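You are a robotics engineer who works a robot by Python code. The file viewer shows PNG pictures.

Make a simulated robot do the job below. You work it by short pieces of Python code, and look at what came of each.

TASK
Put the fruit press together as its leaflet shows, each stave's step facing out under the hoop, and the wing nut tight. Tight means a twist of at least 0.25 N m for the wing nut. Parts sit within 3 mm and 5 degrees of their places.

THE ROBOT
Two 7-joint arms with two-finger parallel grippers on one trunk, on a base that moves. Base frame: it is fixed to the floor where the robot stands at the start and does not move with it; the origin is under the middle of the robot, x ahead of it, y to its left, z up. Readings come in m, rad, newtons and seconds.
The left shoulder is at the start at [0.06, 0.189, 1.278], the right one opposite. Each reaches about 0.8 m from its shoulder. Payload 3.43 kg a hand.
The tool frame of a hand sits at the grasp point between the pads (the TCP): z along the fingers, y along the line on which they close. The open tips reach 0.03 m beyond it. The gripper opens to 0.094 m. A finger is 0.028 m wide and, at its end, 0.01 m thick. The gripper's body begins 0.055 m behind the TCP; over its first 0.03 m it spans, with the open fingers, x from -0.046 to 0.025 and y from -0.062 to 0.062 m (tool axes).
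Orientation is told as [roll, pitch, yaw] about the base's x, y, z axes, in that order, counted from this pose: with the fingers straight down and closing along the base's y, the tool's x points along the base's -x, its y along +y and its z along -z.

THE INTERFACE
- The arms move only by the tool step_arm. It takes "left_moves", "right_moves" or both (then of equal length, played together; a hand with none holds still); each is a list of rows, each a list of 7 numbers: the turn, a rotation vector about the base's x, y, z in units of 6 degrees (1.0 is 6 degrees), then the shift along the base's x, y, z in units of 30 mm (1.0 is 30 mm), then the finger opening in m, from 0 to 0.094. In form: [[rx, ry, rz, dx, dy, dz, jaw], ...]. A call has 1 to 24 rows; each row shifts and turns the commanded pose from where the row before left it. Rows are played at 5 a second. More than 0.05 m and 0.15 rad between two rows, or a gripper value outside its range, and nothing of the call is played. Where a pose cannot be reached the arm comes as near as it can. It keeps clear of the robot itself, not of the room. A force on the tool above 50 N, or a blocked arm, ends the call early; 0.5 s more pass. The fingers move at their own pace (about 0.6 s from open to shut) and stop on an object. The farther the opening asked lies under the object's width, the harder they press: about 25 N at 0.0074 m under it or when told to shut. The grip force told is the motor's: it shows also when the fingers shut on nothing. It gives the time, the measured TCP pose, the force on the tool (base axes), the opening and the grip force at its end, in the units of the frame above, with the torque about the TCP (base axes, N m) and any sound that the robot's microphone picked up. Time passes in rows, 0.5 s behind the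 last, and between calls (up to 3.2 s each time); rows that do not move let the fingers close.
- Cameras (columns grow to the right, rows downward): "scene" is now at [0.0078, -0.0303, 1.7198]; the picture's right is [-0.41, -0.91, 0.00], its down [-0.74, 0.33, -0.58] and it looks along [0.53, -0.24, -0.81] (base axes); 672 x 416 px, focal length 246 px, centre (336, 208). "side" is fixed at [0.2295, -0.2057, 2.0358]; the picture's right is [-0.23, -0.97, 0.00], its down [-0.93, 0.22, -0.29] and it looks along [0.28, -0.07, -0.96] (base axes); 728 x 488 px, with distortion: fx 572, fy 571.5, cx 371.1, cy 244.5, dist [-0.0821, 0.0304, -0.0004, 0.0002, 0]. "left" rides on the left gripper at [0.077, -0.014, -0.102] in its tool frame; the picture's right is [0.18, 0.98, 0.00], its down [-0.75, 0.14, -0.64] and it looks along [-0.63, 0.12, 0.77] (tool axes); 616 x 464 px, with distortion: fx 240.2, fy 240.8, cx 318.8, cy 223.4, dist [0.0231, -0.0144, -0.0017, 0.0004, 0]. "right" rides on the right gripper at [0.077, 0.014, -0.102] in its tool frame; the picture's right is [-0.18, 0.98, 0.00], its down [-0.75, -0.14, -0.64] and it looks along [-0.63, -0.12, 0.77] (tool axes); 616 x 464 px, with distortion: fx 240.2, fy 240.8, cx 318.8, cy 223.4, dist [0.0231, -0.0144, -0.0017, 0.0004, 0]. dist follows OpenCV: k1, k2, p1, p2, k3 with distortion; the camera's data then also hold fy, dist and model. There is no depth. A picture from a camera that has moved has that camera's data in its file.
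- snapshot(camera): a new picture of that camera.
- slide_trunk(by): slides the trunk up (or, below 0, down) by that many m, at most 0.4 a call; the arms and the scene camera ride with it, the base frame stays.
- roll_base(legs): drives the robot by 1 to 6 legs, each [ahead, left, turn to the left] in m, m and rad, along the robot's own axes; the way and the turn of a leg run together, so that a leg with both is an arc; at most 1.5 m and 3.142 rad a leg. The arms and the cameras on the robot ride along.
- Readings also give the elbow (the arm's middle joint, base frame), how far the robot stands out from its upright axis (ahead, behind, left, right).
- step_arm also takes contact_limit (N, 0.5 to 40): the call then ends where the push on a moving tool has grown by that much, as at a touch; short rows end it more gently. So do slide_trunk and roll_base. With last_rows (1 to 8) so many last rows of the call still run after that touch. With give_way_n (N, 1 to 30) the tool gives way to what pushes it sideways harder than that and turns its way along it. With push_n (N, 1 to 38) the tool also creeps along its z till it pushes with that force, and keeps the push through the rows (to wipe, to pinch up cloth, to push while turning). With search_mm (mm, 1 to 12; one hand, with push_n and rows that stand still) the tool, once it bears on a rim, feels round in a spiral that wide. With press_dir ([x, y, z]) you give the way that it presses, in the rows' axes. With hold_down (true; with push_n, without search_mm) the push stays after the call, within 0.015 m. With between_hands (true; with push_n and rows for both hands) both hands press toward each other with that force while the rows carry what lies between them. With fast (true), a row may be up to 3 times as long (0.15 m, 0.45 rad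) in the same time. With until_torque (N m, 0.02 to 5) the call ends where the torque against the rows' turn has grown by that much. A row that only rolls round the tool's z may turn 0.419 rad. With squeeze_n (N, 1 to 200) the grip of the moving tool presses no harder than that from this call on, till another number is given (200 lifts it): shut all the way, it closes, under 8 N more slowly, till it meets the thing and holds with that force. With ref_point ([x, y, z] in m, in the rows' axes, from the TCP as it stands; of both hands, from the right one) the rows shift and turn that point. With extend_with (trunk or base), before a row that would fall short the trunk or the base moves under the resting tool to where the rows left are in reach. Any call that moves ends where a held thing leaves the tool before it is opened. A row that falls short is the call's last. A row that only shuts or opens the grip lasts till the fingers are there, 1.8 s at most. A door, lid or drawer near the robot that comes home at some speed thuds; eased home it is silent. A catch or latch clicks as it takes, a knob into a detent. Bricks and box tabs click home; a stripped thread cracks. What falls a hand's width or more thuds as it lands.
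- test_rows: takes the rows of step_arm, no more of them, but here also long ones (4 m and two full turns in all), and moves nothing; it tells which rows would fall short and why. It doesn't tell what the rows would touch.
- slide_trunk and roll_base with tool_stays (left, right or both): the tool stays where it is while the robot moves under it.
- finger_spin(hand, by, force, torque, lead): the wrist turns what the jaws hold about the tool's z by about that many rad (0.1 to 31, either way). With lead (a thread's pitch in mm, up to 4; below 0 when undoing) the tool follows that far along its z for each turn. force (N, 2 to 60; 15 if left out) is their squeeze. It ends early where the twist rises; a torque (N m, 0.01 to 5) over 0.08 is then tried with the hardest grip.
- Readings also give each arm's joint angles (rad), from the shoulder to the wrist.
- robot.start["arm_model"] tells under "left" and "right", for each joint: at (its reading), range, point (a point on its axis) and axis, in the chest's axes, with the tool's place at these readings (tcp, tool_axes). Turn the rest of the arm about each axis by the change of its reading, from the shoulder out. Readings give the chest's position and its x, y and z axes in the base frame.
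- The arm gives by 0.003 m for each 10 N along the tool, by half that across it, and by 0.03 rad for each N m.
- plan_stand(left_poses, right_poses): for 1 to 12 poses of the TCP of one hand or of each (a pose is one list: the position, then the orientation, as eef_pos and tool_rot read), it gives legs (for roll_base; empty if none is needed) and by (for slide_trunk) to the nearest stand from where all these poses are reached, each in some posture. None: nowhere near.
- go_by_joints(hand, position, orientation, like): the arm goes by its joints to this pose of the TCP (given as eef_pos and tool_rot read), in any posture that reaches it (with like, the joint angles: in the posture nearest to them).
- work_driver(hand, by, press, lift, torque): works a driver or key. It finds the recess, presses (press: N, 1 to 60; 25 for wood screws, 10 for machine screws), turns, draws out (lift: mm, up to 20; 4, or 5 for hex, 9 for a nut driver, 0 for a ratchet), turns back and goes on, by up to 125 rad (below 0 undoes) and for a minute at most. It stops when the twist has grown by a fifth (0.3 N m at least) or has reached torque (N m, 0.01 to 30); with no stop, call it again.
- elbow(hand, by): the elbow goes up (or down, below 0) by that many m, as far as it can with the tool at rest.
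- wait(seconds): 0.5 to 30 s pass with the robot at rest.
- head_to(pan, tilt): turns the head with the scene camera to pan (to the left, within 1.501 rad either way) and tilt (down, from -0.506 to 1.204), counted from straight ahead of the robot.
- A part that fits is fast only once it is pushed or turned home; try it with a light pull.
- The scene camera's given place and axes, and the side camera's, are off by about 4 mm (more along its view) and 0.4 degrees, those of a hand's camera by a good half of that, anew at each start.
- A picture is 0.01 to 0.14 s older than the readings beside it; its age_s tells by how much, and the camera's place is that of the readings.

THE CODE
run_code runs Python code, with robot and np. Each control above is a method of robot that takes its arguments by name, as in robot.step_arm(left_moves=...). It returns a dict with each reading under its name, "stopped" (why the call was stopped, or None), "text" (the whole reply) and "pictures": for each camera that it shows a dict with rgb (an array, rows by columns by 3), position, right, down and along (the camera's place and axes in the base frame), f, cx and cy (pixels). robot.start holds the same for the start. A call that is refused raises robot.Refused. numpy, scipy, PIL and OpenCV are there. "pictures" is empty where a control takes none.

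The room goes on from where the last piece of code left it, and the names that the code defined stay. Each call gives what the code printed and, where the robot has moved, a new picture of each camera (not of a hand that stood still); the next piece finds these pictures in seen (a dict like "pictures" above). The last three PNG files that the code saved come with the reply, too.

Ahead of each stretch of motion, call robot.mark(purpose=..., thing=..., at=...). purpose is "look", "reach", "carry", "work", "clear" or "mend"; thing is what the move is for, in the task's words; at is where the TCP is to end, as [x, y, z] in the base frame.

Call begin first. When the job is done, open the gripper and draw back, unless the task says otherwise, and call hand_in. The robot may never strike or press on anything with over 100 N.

Request:
begin()

```text
The code runs in /workdir/runs/start0.
t: 0.0
left_eef_pos: [0.3138, 0.2572, 1.2148]
left_tool_rot: [-0.001, 0.001, 0.002]
left_contact_force: [0.2, -0.2, 0.0]
left_wrist_torque: [0.02, -0.01, 0.02]
left_gripper_width: 0.0941
left_grasp_force: 0.1
left_joint angles: [0.267, 0.012, 0.073, 2.293, 0.0, 0.763, -0.267]
left_elbow: [0.1051, 0.202, 1.591]
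right_eef_pos: [0.2569, -0.3243, 1.1656]
right_tool_rot: [0.0, 0.001, 0.0]
right_contact_force: [-0.8, -0.5, 0.3]
right_wrist_torque: [0.01, -0.01, 0.0]
right_gripper_width: 0.0939
right_grasp_force: 0.1
right_joint angles: [0.606, -0.065, 0.316, 2.323, 0.0, 0.569, -0.606]
right_elbow: [0.1081, -0.2226, 1.5787]
trunk travel left (down, up): [-0.85, 0.14]
robot x, y, heading: [0.0015, -0.0015, 0.0]
stands out: [0.363, 0.23, 0.32, 0.386]
chest position: [0.0002, -0.0009, 1.2774]
chest axes: [[1.0, 0.0, -0.0005], [0.0, 1.0, 0.0002], [0.0005, -0.0002, 1.0]]
head pan, tilt: [-0.421, 0.951]
at 0 s; pictures: scene, right, left, side
```

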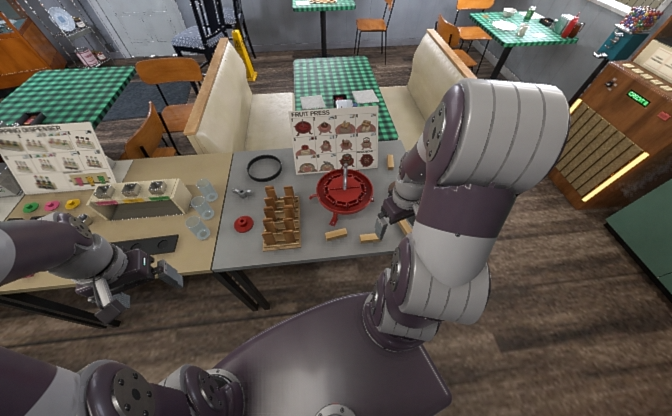

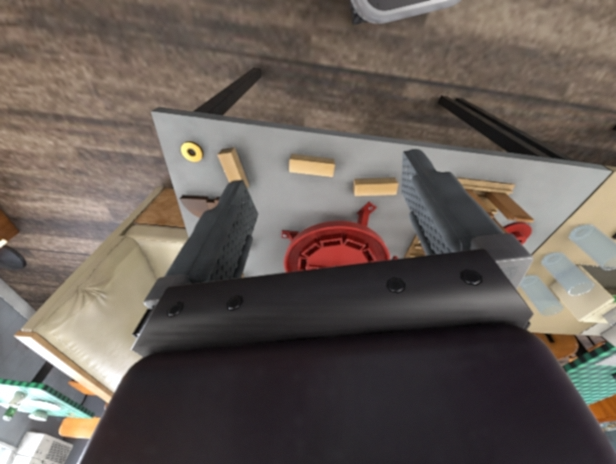

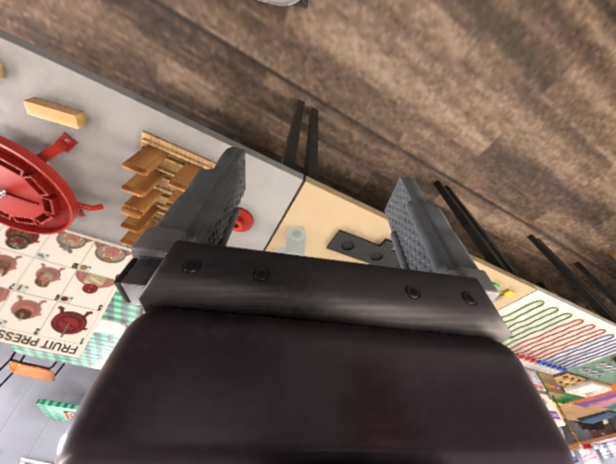

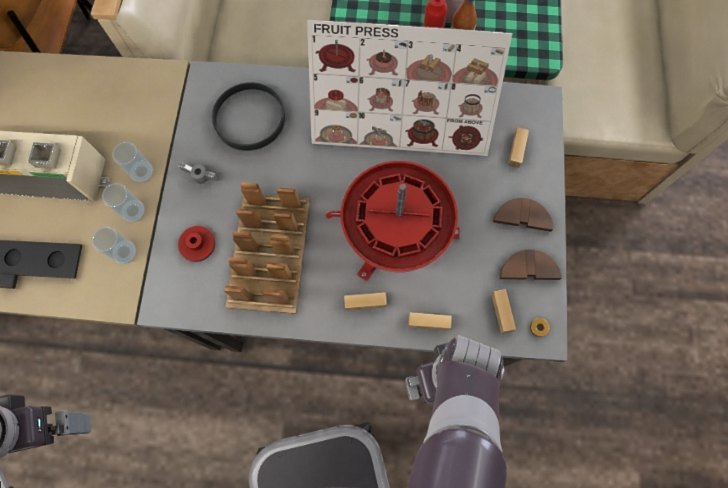

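```python
from PIL import Image
import cv2
print(robot.start.keys())
P=robot.start['pictures']
for k,v in P.items():
    print(k,{a:(b if a!='rgb' else b.shape) for a,b in v.items()})
def crop(img,box,s,name):
    im=Image.fromarray(img).crop(box); im=im.resize((int(im.width*s),int(im.height*s)),Image.LANCZOS); im.save(name)
crop(P['side']['rgb'],(295,10,520,165),6,'a.png')
crop(P['side']['rgb'],(160,150,400,330),5,'b.png')
crop(P['side']['rgb'],(330,110,580,360),4.5,'c.png')
print(robot.start['arm_model'])
```

```text
dict_keys(['stopped', 'text', 't', 'left_eef_pos', 'left_tool_rot', 'left_contact_force', 'left_wrist_torque', 'left_gripper_width', 'left_grasp_force', 'left_joint angles', 'left_elbow', 'right_eef_pos', 'right_tool_rot', 'right_contact_force', 'right_wrist_torque', 'right_gripper_width', 'right_grasp_force', 'right_joint angles', 'right_elbow', 'trunk travel left (down, up)', 'robot x, y, heading', 'stands out', 'chest position', 'chest axes', 'head pan, tilt', 'pictures', 'arm_model'])
scene {'position': array([ 0.0078, -0.0303,  1.7198]), 'right': array([-4.091e-01, -9.125e-01,  1.000e-04]), 'down': array([-0.7429,  0.333 , -0.5806]), 'along': array([ 0.5298, -0.2376, -0.8142]), 'f': 246.1, 'cx': 336.0, 'cy': 208.0, 'age_s': 0.017, 'rgb': (416, 672, 3)}
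right {'position': array([ 0.1778, -0.3098,  1.2686]), 'right': array([1.834e-01, 9.830e-01, 4.000e-04]), 'down': array([ 0.7545, -0.1411,  0.6409]), 'along': array([ 0.6301, -0.1172, -0.7676]), 'f': 240.2, 'cx': 318.8, 'cy': 223.4, 'fy': 240.8, 'dist': array([ 0.0231, -0.0144, -0.0017,  0.0004,  0.    ]), 'model': 'radial', 'age_s': 0.033, 'rgb': (464, 616, 3)}
left {'position': array([0.2363, 0.2431, 1.3166]), 'right': array([-1.829e-01,  9.831e-01, -1.000e-04]), 'down': array([0.7527, 0.1401, 0.6433]), 'along': array([ 0.6325,  0.1176, -0.7656]), 'f': 240.2, 'cx': 318.8, 'cy': 223.4, 'fy': 240.8, 'dist': array([ 0.0231, -0.0144, -0.0017,  0.0004,  0.    ]), 'model': 'radial', 'age_s': 0.039, 'rgb': (464, 616, 3)}
side {'position': array([ 0.2295, -0.2057,  2.0358]), 'right': array([-0.2315, -0.9728,  0.    ]), 'down': array([-0.931 ,  0.2216, -0.2902]), 'along': array([ 0.2823, -0.0672, -0.957 ]), 'f': 572.0, 'cx': 371.1, 'cy': 244.5, 'fy': 571.5, 'dist': array([-0.0821,  0.0304, -0.0004,  0.0002,  0.    ]), 'model': 'radial', 'age_s': 0.048, 'rgb': (488, 728, 3)}
{'left': {'at': [0.26721, 0.01222, 0.07278, 2.29389, 0.00017, 0.76201, -0.26773], 'range': [[-2.25147, 2.25147], [-0.31416, 2.70526], [-0.45379, 1.65806], [0.03491, 2.56563], [-2.86234, 2.86234], [-2.00713, 0.95993], [-3.00197, 3.00197]], 'point': [[0.0594, 0.189, -0.0996], [0.0593, 0.189, 0.0004], [0.0611, 0.1896, 0.1591], [0.1074, 0.2023, 0.3144], [0.1893, 0.2247, 0.2758], [0.3119, 0.2582, 0.1429], [0.312, 0.2582, 0.0729]], 'axis': [[-0.0005, 0.0002, 1.0], [-0.2641, 0.9645, -0.0003], [-0.2641, 0.9645, -0.0003], [-0.2641, 0.9645, -0.0003], [-0.6668, -0.1823, 0.7226], [-0.2641, 0.9645, -0.0004], [-0.0013, 0.0, 1.0]], 'slides': [False, False, False, False, False, False, False], 'tcp': [0.3122, 0.2582, -0.0621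], 'tool_axes': [[-1.0, 0.0004, -0.0013], [0.0004, 1.0, 0.0], [0.0013, 0.0, -1.0]]}, 'right': {'at': [0.6065, -0.0651, 0.31538, 2.32234, -0.00017, 0.56915, -0.6065], 'range': [[-2.25147, 2.25147], [-0.31416, 2.70526], [-0.45379, 1.65806], [0.03491, 2.56563], [-2.86234, 2.86234], [-2.00713, 0.95993], [-3.00197, 3.00197]], 'point': [[0.0594, -0.1886, -0.0995], [0.0593, -0.1886, 0.0005], [0.0508, -0.1827, 0.1589], [0.1106, -0.2242, 0.3041], [0.173, -0.2675, 0.25], [0.2545, -0.324, 0.0951], [0.2545, -0.324, 0.0251]], 'axis': [[0.0005, -0.0002, -1.0], [0.57, 0.8216, 0.0002], [0.57, 0.8216, 0.0002], [0.57, 0.8216, 0.0002], [0.4432, -0.3073, -0.8421], [0.5699, 0.8217, 0.0001], [0.0004, -0.0002, -1.0]], 'slides': [False, False, False, False, False, False, False], 'tcp': [0.2545, -0.324, -0.1099], 'tool_axes': [[-1.0, -0.0001, -0.0004], [-0.0001, 1.0, -0.0002], [0.0004, -0.0002, -1.0]]}}
at 0 s; pictures: a.png, b.png, c.png
```

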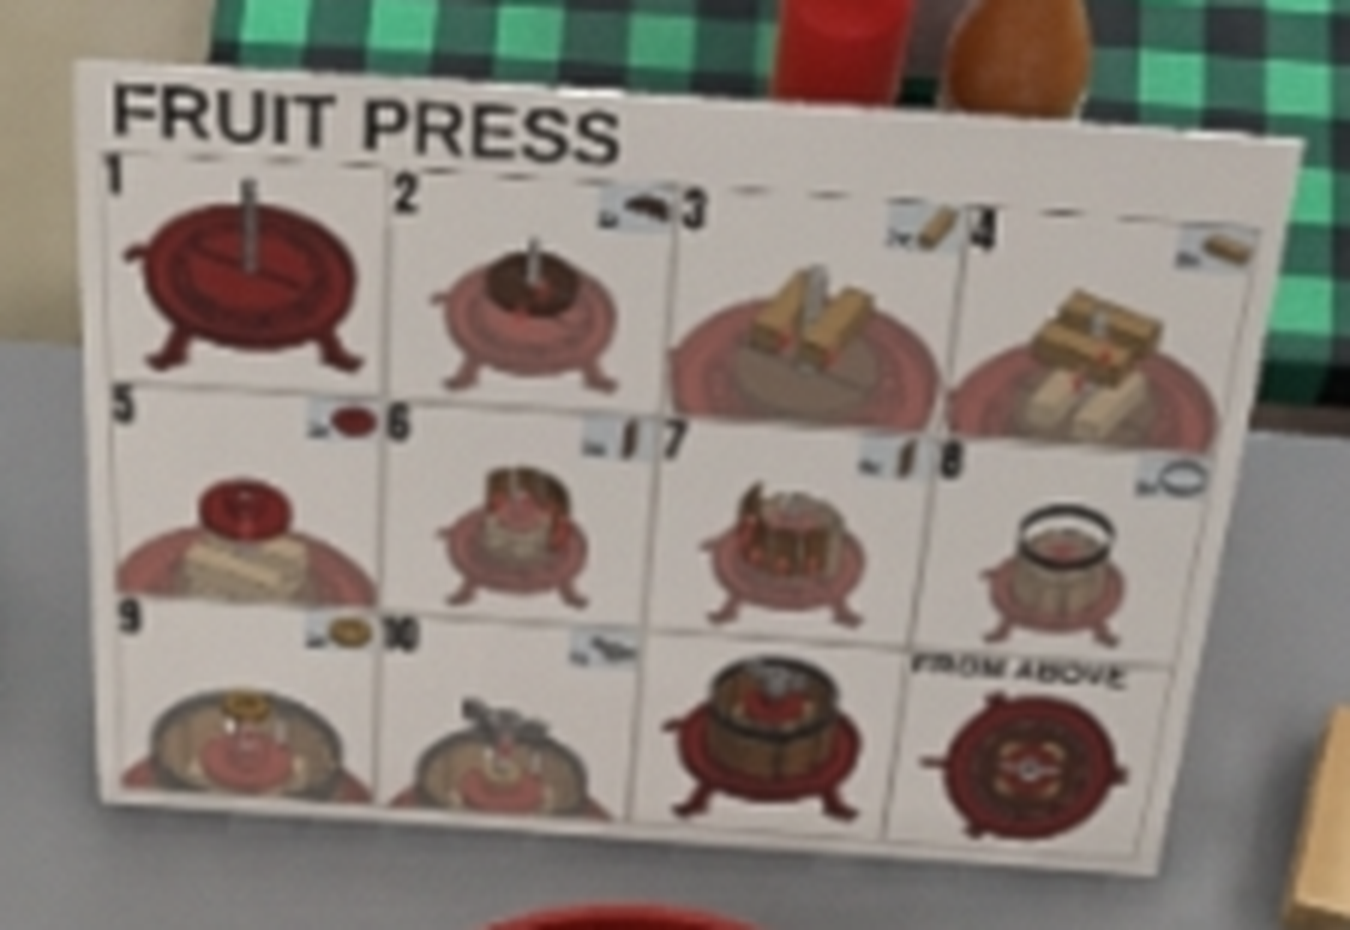

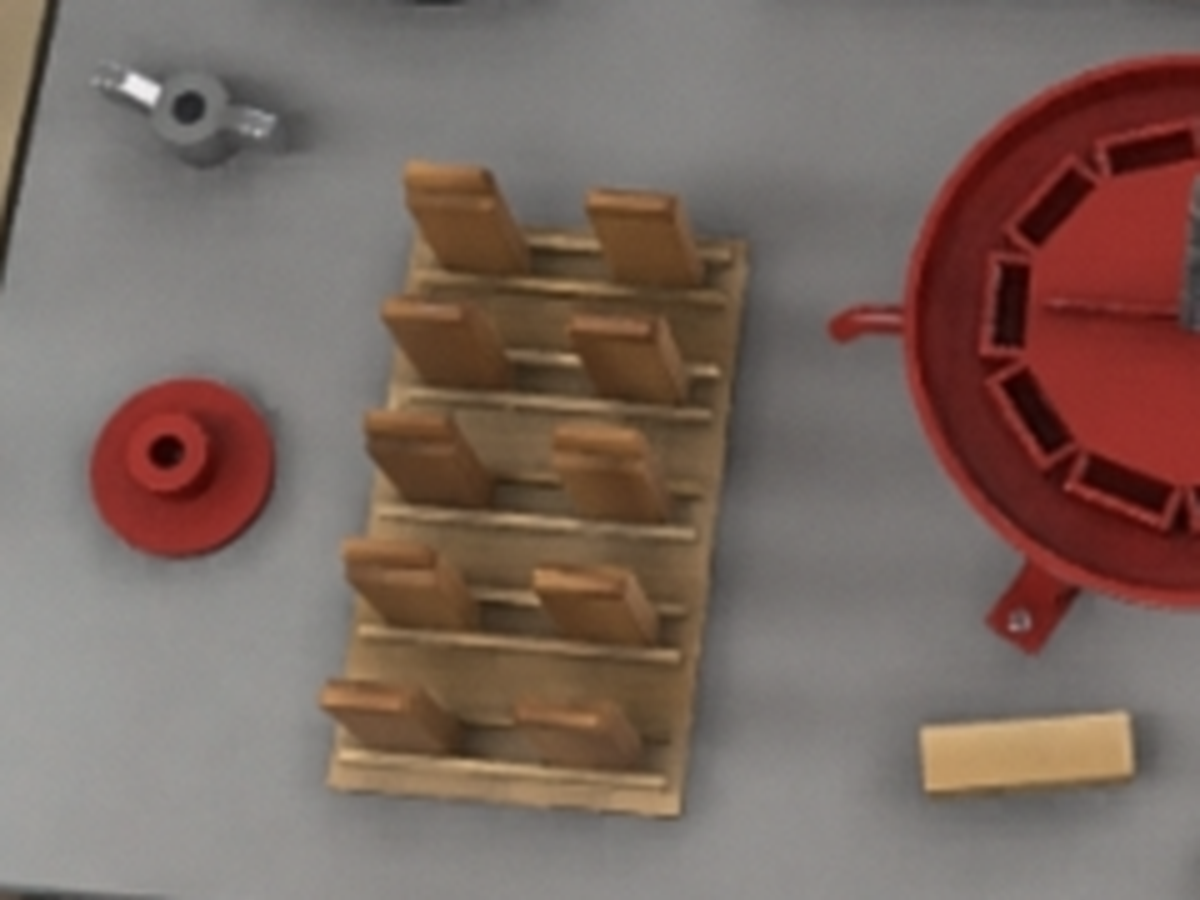

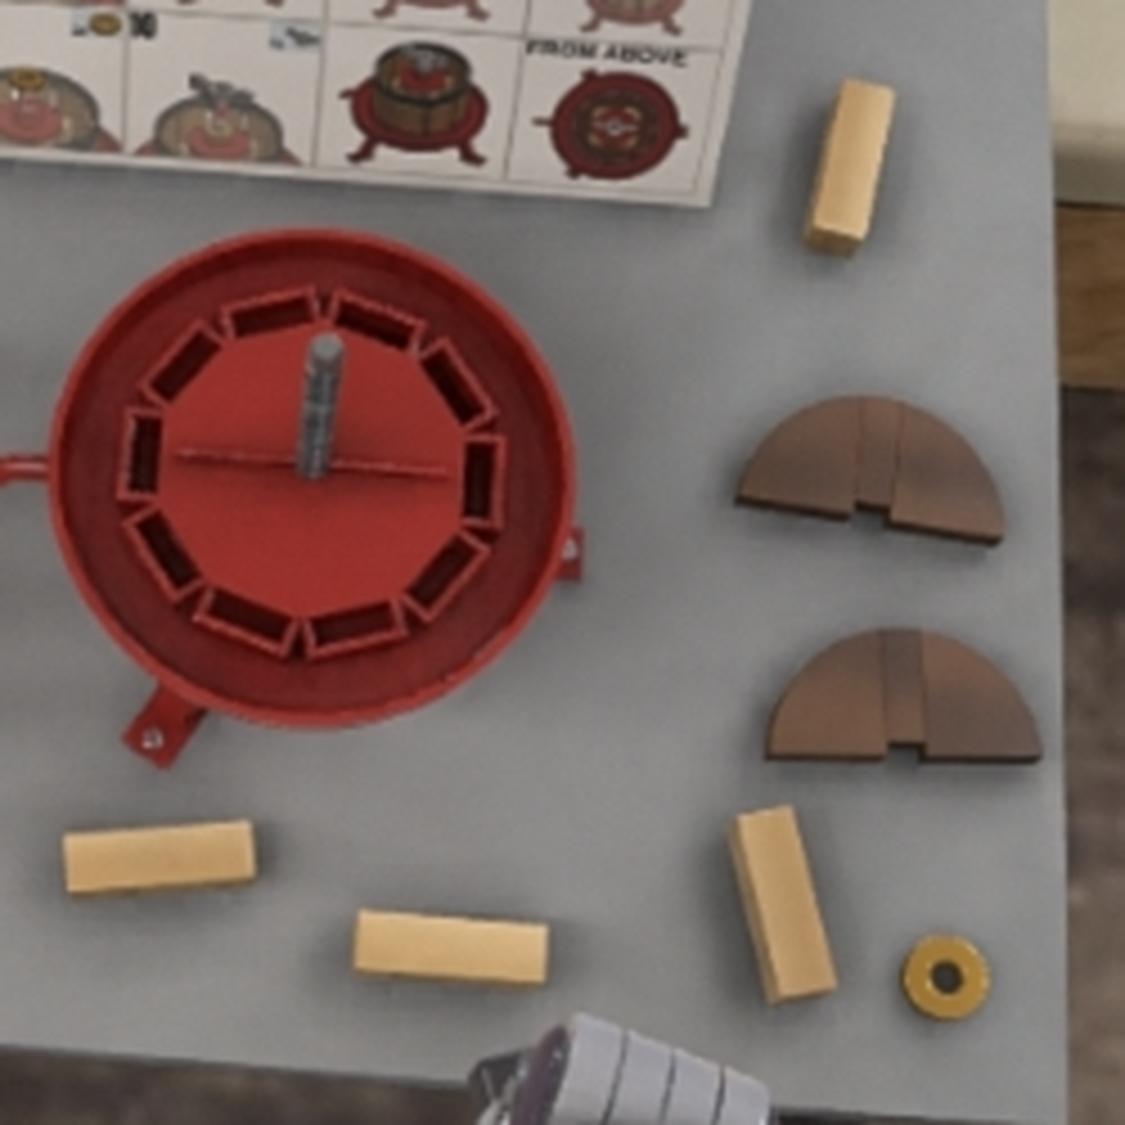

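```python
def snap(cam):
    r=robot.snapshot(camera=cam)
    return r['pictures'][cam]
def avg(cam,n=8):
    ps=[snap(cam) for _ in range(n)]
    p=dict(ps[-1]); p['rgbf']=np.mean([q['rgb'].astype(float) for q in ps],0); p['rgb']=np.clip(p['rgbf']+.5,0,255).astype(np.uint8)
    return p
def Kof(p): return np.array([[p['f'],0,p['cx']],[0,p.get('fy',p['f']),p['cy']],[0,0,1.]])
def Dof(p): return np.array(p.get('dist',np.zeros(5)),float)
def Rof(p): return np.array([p['right'],p['down'],p['along']],float)
def ray(p,uv):
    uv=np.array(uv,float).reshape(-1,1,2)
    n=cv2.undistortPointsIter(uv,Kof(p),Dof(p),None,None,(3,50,1e-10)).reshape(-1,2)
    d=np.c_[n,np.ones(len(n))]@Rof(p)
    return d/np.linalg.norm(d,axis=1,keepdims=True)
def proj(p,X):
    X=np.array(X,float).reshape(-1,3)
    c=(X-p['position'])@Rof(p).T
    x=c[:,0]/c[:,2];y=c[:,1]/c[:,2];k=Dof(p);r2=x*x+y*y
    f=1+k[0]*r2+k[1]*r2**2+k[4]*r2**3
    xd=x*f+2*k[2]*x*y+k[3]*(r2+2*x*x); yd=y*f+k[2]*(r2+2*y*y)+2*k[3]*x*y
    return np.c_[p['f']*xd+p['cx'],p.get('fy',p['f'])*yd+p['cy']]
def onz(p,uv,z):
    d=ray(p,uv); t=(z-p['position'][2])/d[:,2]
    return p['position']+d*t[:,None]
def tri(ps,uvs):
    A=np.zeros((3,3));b=np.zeros(3);ds=[]
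    for p,uv in zip(ps,uvs):
        d=ray(p,uv)[0];M=np.eye(3)-np.outer(d,d);A+=M;b+=M@p['position'];ds.append(M)
    X=np.linalg.solve(A,b)
    return X,[np.linalg.norm(M@(X-p['position'])) for M,p in zip(ds,ps)]
S=avg('side',12); C=avg('scene',12); R0=avg('right',12); L0=avg('left',12)
crop(S['rgb'],(295,10,520,165),6,'a.png')
crop(C['rgb'],(200,95,430,275),6,'b.png')
crop(L0['rgb'][::-1,::-1].copy(),(616-260,464-370,616,464-80),4,'c.png')
print(robot.snapshot(camera='side')['text'])
```

```text
taken
at 0 s; pictures: a.png, b.png, c.png
```

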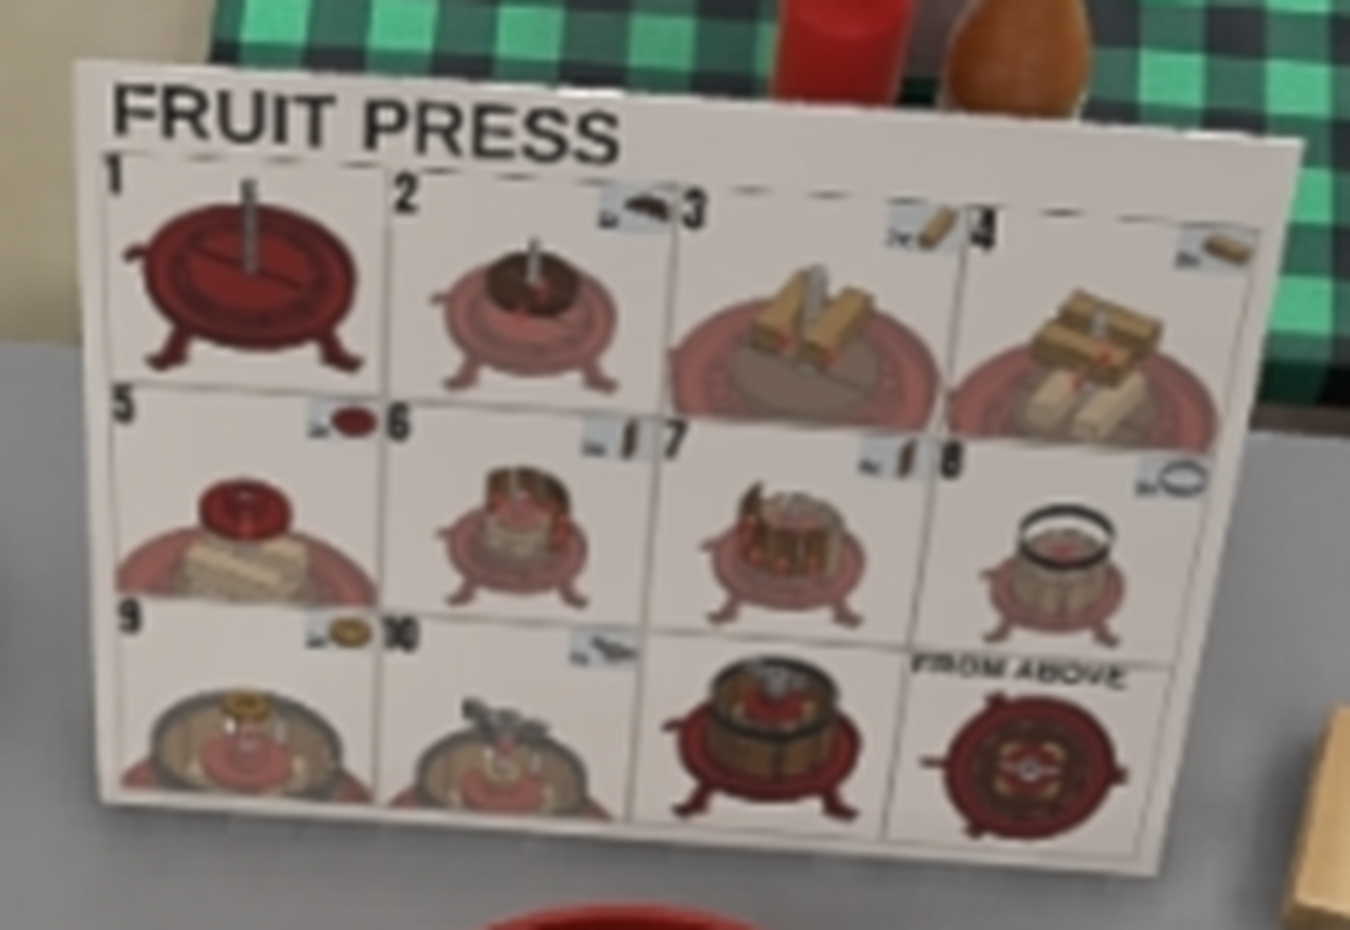

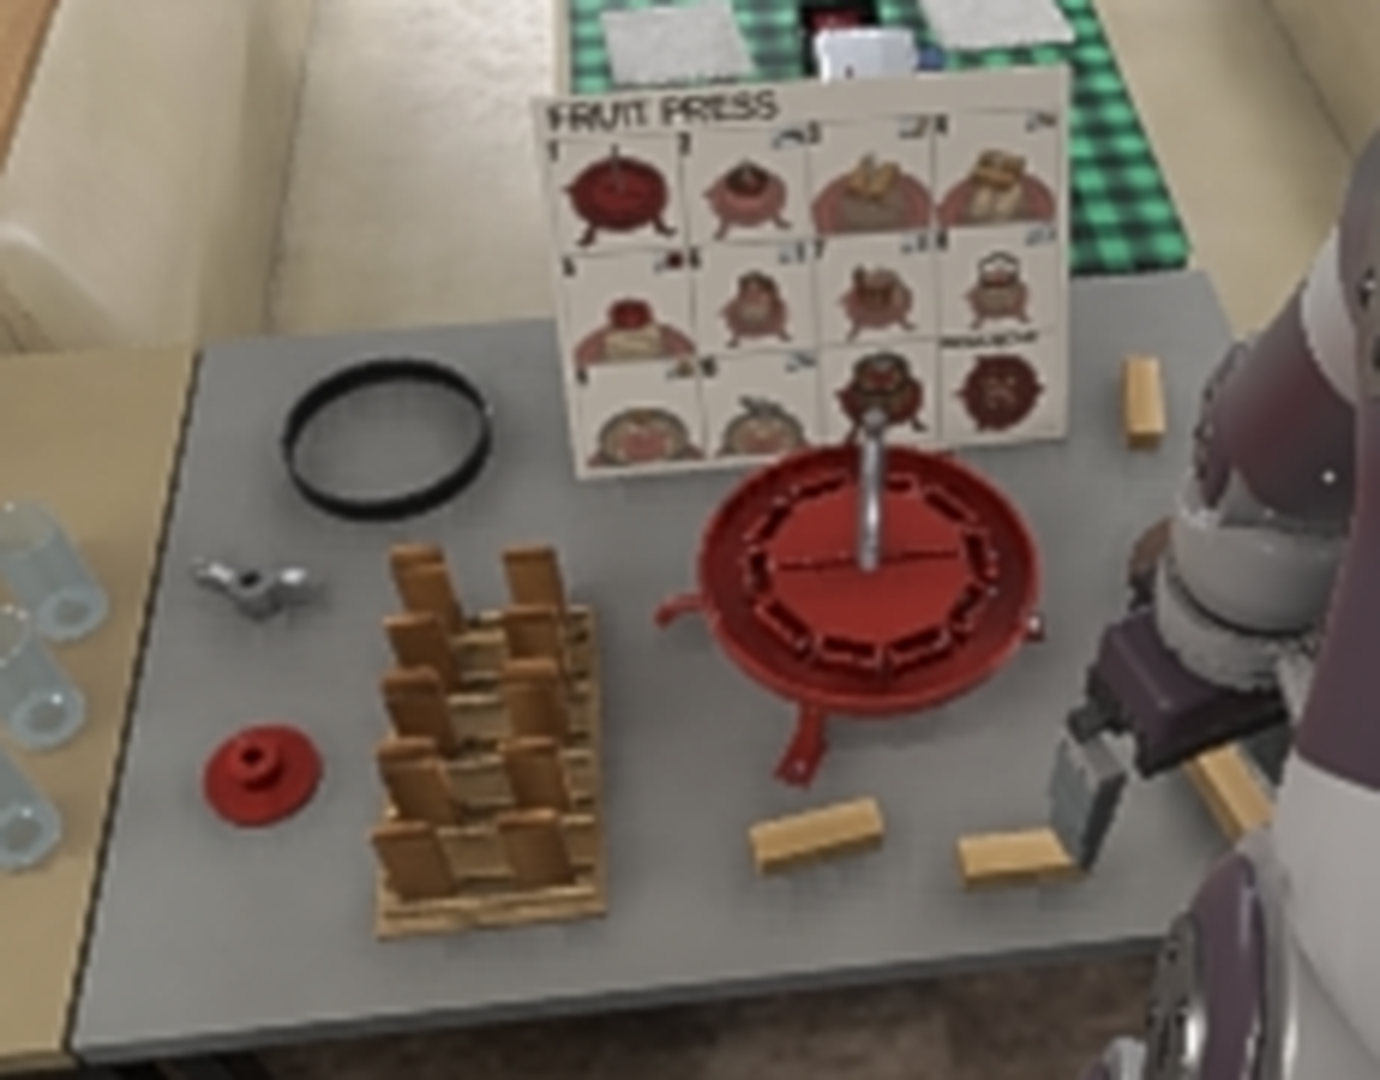

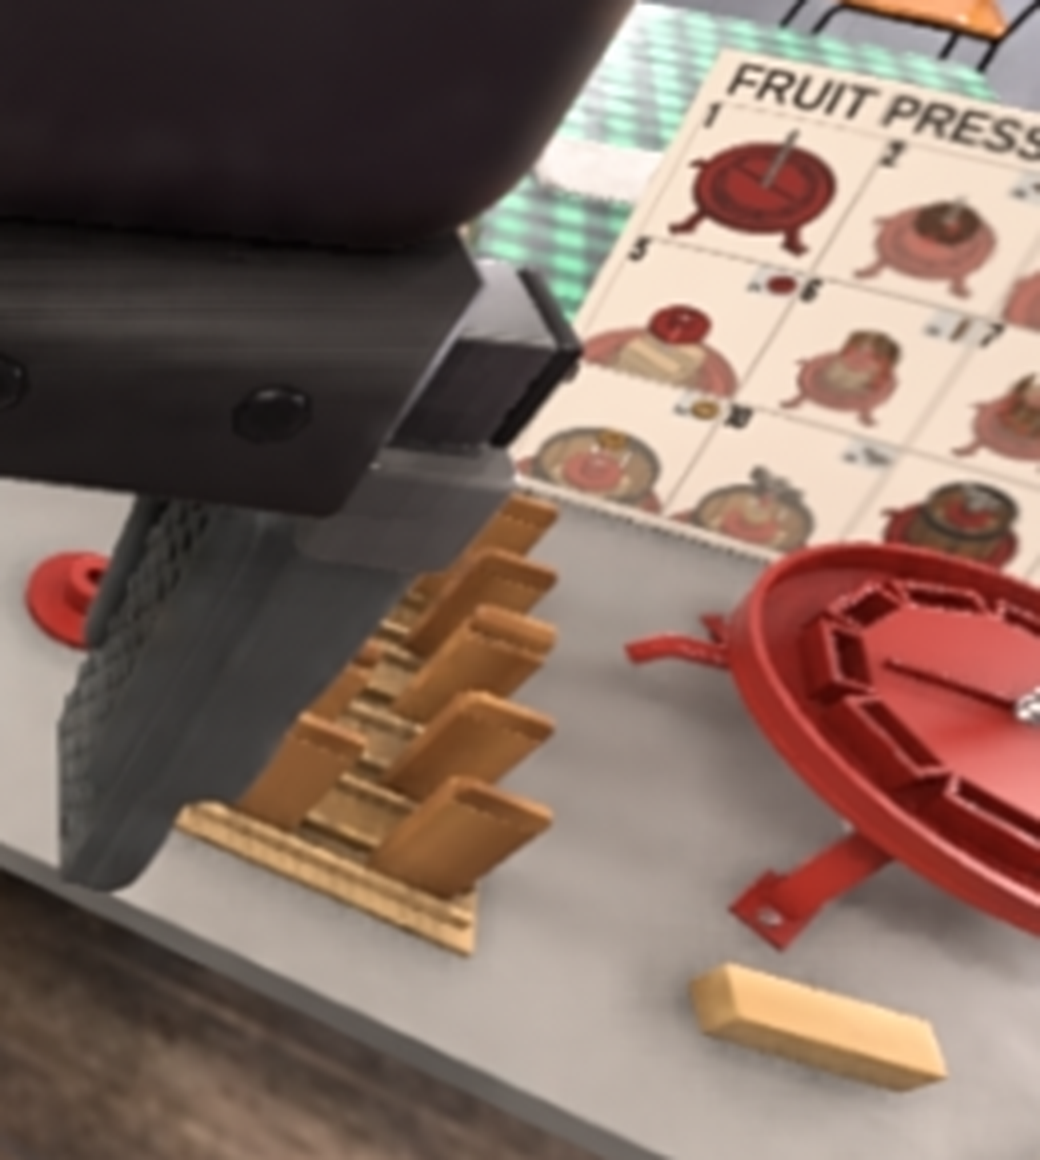

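```python
from PIL import ImageDraw
def zoom(p,box,s,name,pts=None,grid=10,gamma=1.0,lines=None):
    img=p['rgb'] if isinstance(p,dict) else p
    if gamma!=1: img=(255*(img/255.)**gamma).astype(np.uint8)
    im=Image.fromarray(img).crop(box); im=im.resize((int(im.width*s),int(im.height*s)),Image.BICUBIC)
    d=ImageDraw.Draw(im)
    f=lambda q:((q[0]-box[0]+.5)*s,(q[1]-box[1]+.5)*s)
    if grid:
        for u in range((box[0]//grid+1)*grid,box[2],grid):
            X=f((u,0))[0]; d.line([X,0,X,8],fill=(255,255,0)); d.text((X+2,8),str(u),fill=(255,255,0))
        for v in range((box[1]//grid+1)*grid,box[3],grid):
            Y=f((0,v))[1]; d.line([0,Y,8,Y],fill=(255,255,0)); d.text((10,Y-5),str(v),fill=(255,255,0))
    if pts is not None:
        for q in pts:
            X,Y=f(q); d.line([X-4,Y,X+4,Y],fill=(0,255,0)); d.line([X,Y-4,X,Y+4],fill=(0,255,0))
    if lines is not None:
        for l in lines: d.line([f(q) for q in l],fill=(0,255,255))
    im.save(name)
def Z(box0,s,*XY):
    a=np.array(XY,float).reshape(-1,2)/s+np.array(box0[:2])-.5
    return a
zoom(R0,(140,100,420,290),5,'a.png')
zoom(L0,(0,80,260,300),5,'b.png')
for n,a,b in [('top',(326,348),(874,415)),('base',(313,468),(868,563)),('bolt1',(152,738),(799,766)),('bolt2',(570,549),(1036,624))]:
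    print(n,tri([S,C],[Z((330,110),4.5,a),Z((200,95),6,b)]))
```

```text
top (array([ 0.6226029 , -0.3521663 ,  1.04271742]), [np.float64(0.006680246947078091), np.float64(0.006680246947078007)])
base (array([ 0.62393289, -0.35361056,  0.89246177]), [np.float64(0.007224466298377246), np.float64(0.007224466298377272)])
bolt1 (array([ 0.53196962, -0.25502765,  0.81292197]), [np.float64(0.005085705320882018), np.float64(0.0050857053208819706)])
bolt2 (array([ 0.58357982, -0.48299893,  0.79881699]), [np.float64(0.006652725981162704), np.float64(0.0066527259811627005)])
at 0 s; pictures: a.png, b.png
```

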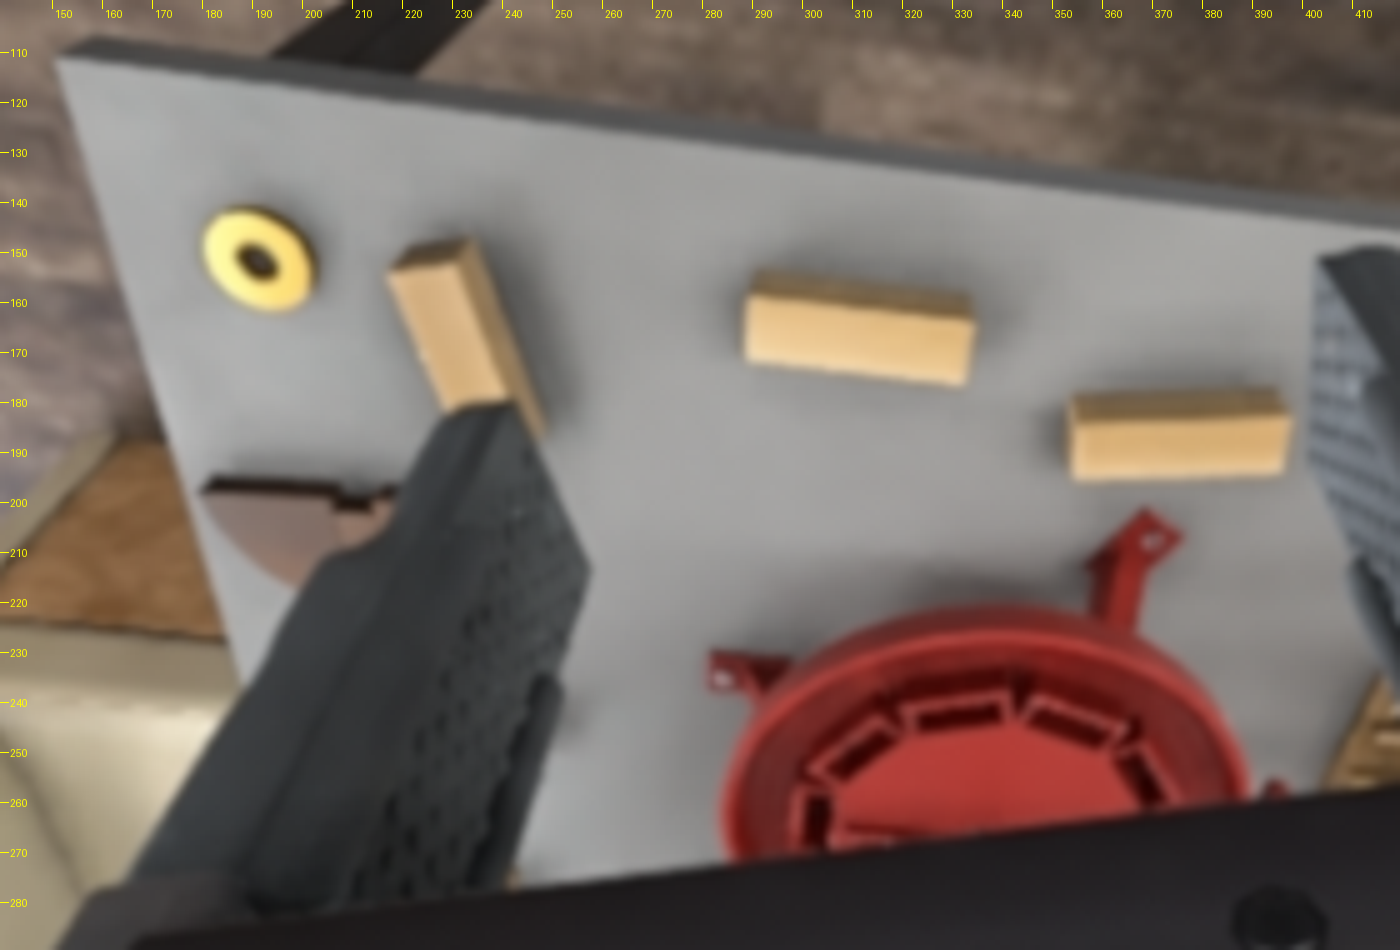

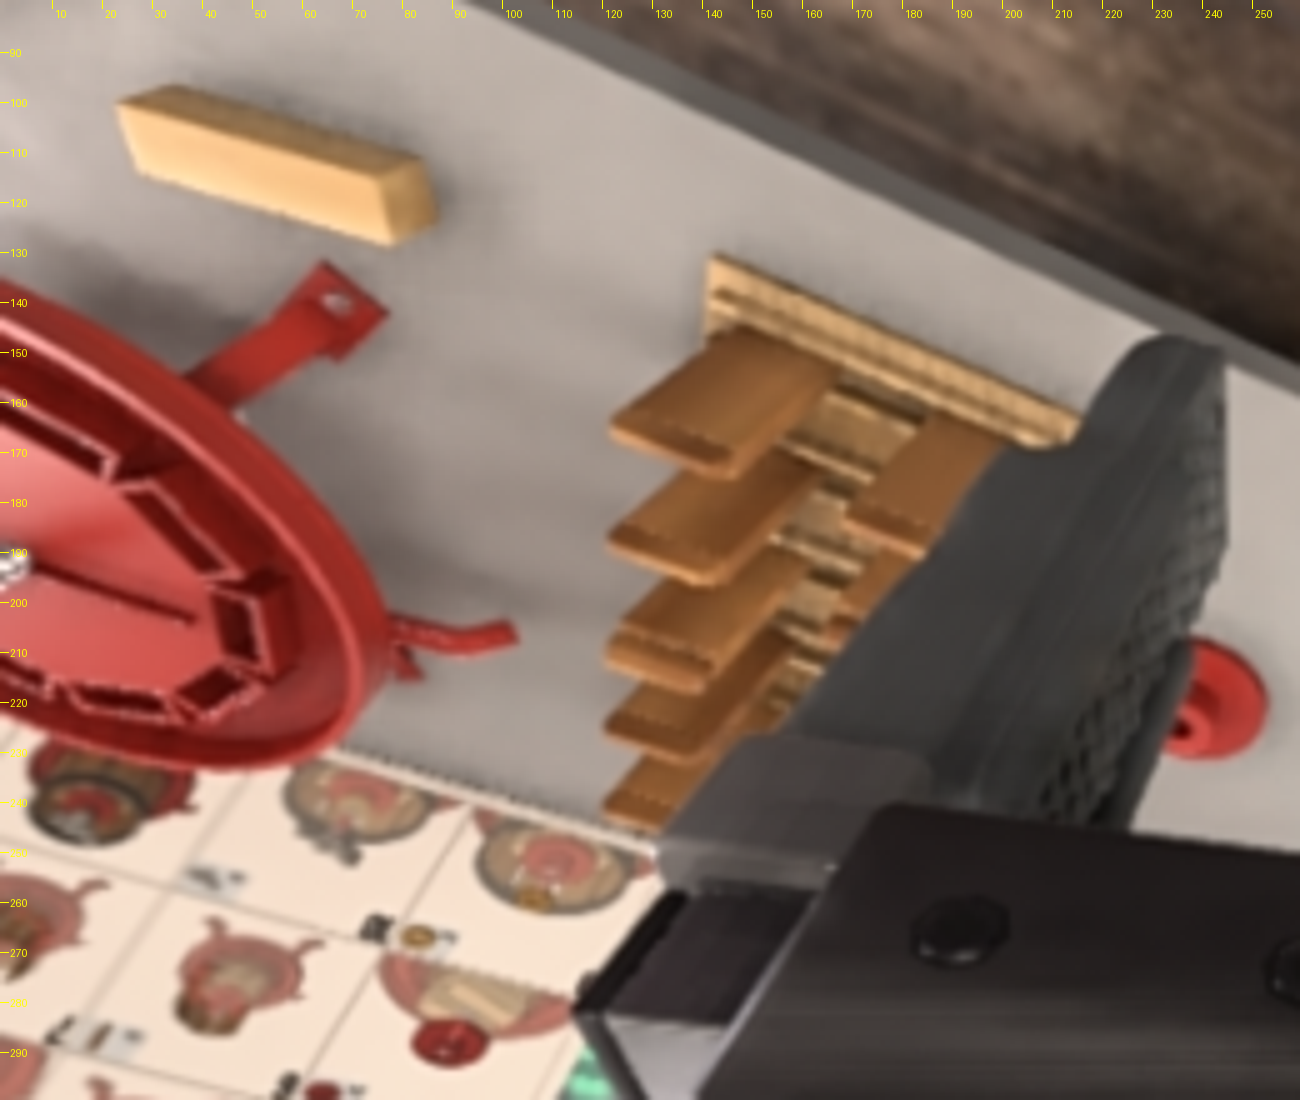

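```python
zoom(S,(335,255,575,370),6,'a.png')
zoom(S,(320,150,470,285),9,'b.png')
zoom(S,(480,115,580,300),7,'c.png',gamma=0.8)
```

```text
at 0 s; pictures: a.png, b.png, c.png
```

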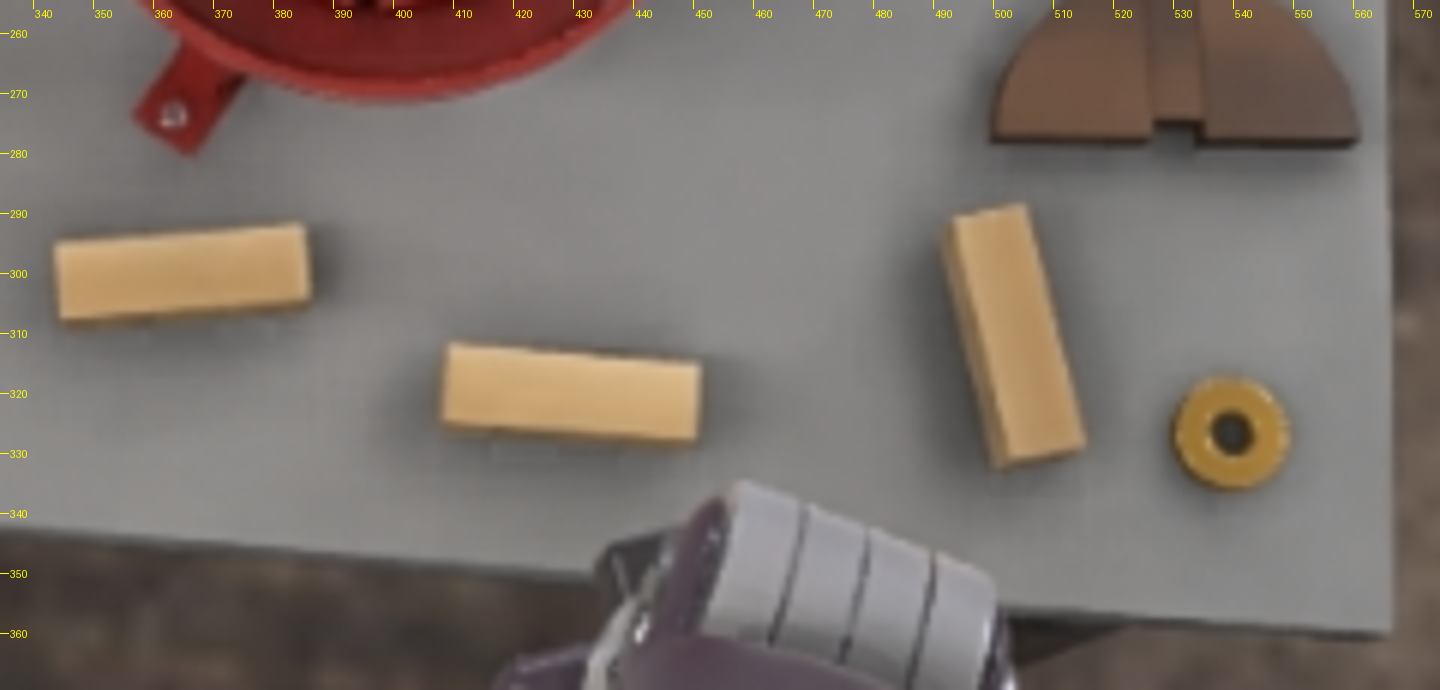

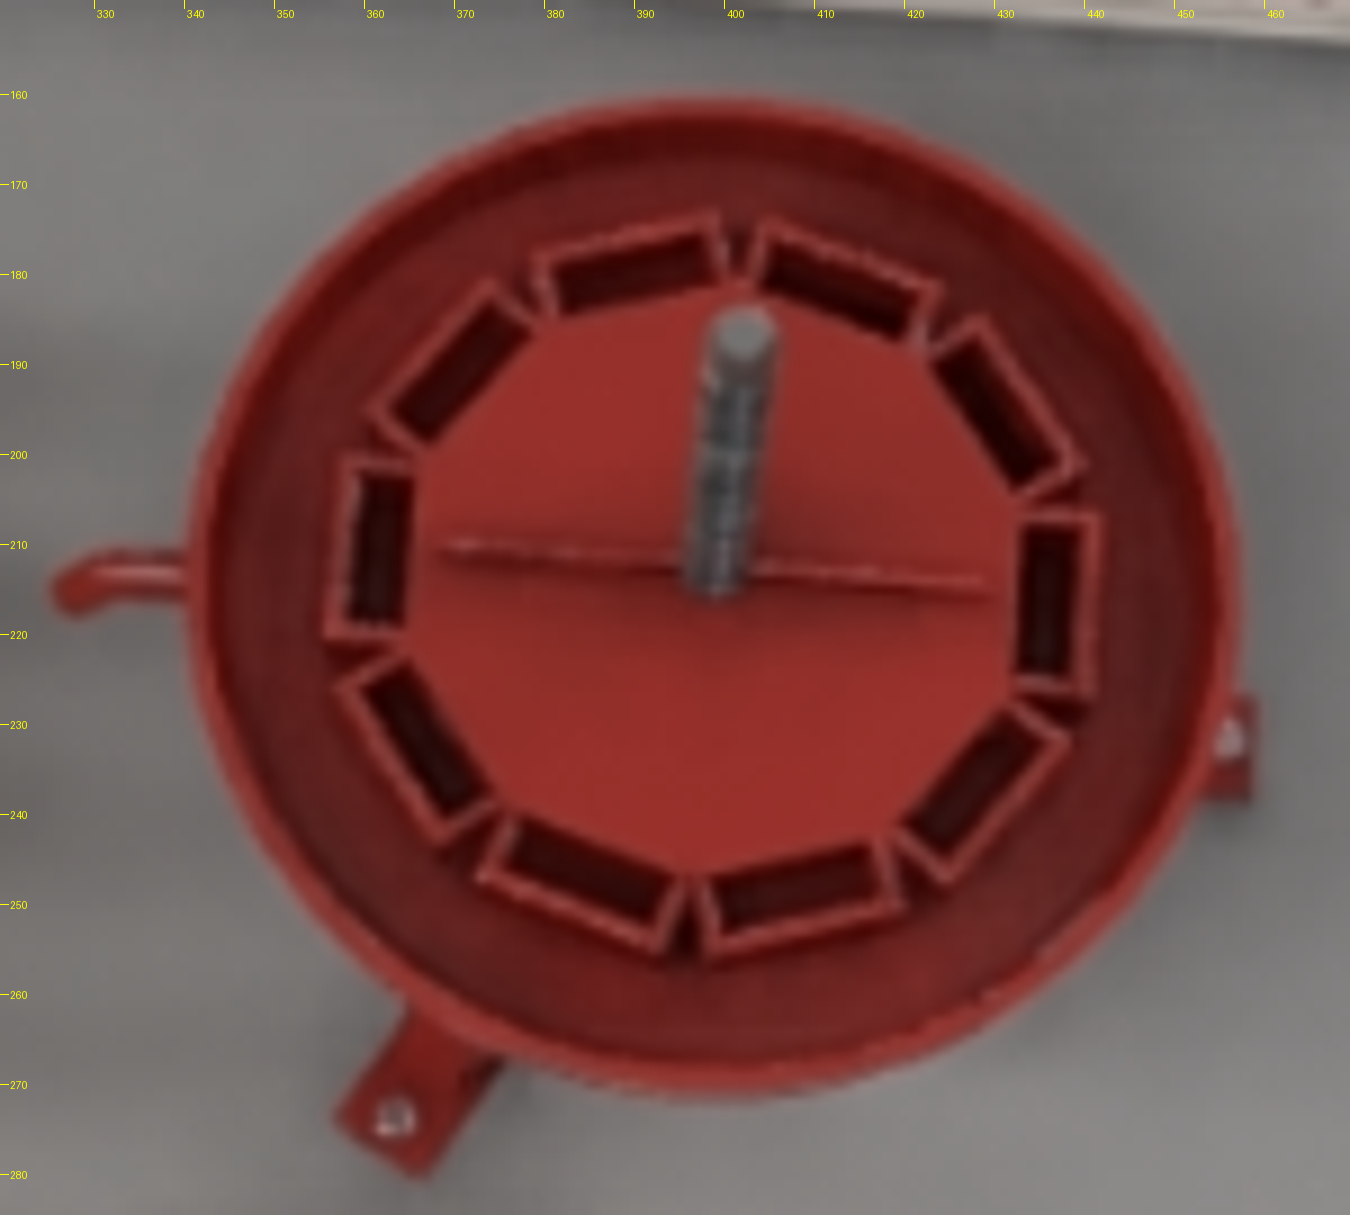

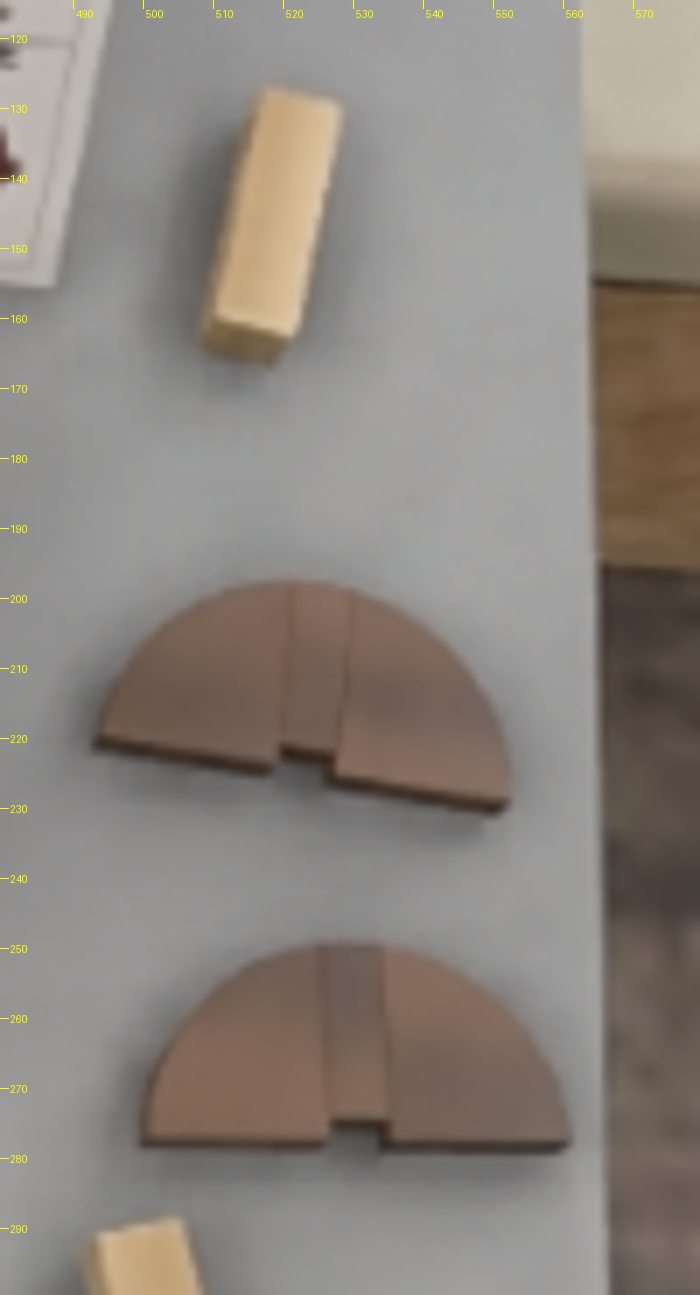

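```python
zoom(S,(215,170,320,320),9,'a.png',gamma=0.8)
zoom(S,(160,50,320,270),6,'b.png',gamma=0.7)
zoom(R0,(400,150,600,280),7,'c.png',gamma=0.8)
```

```text
at 0 s; pictures: a.png, b.png, c.png
```

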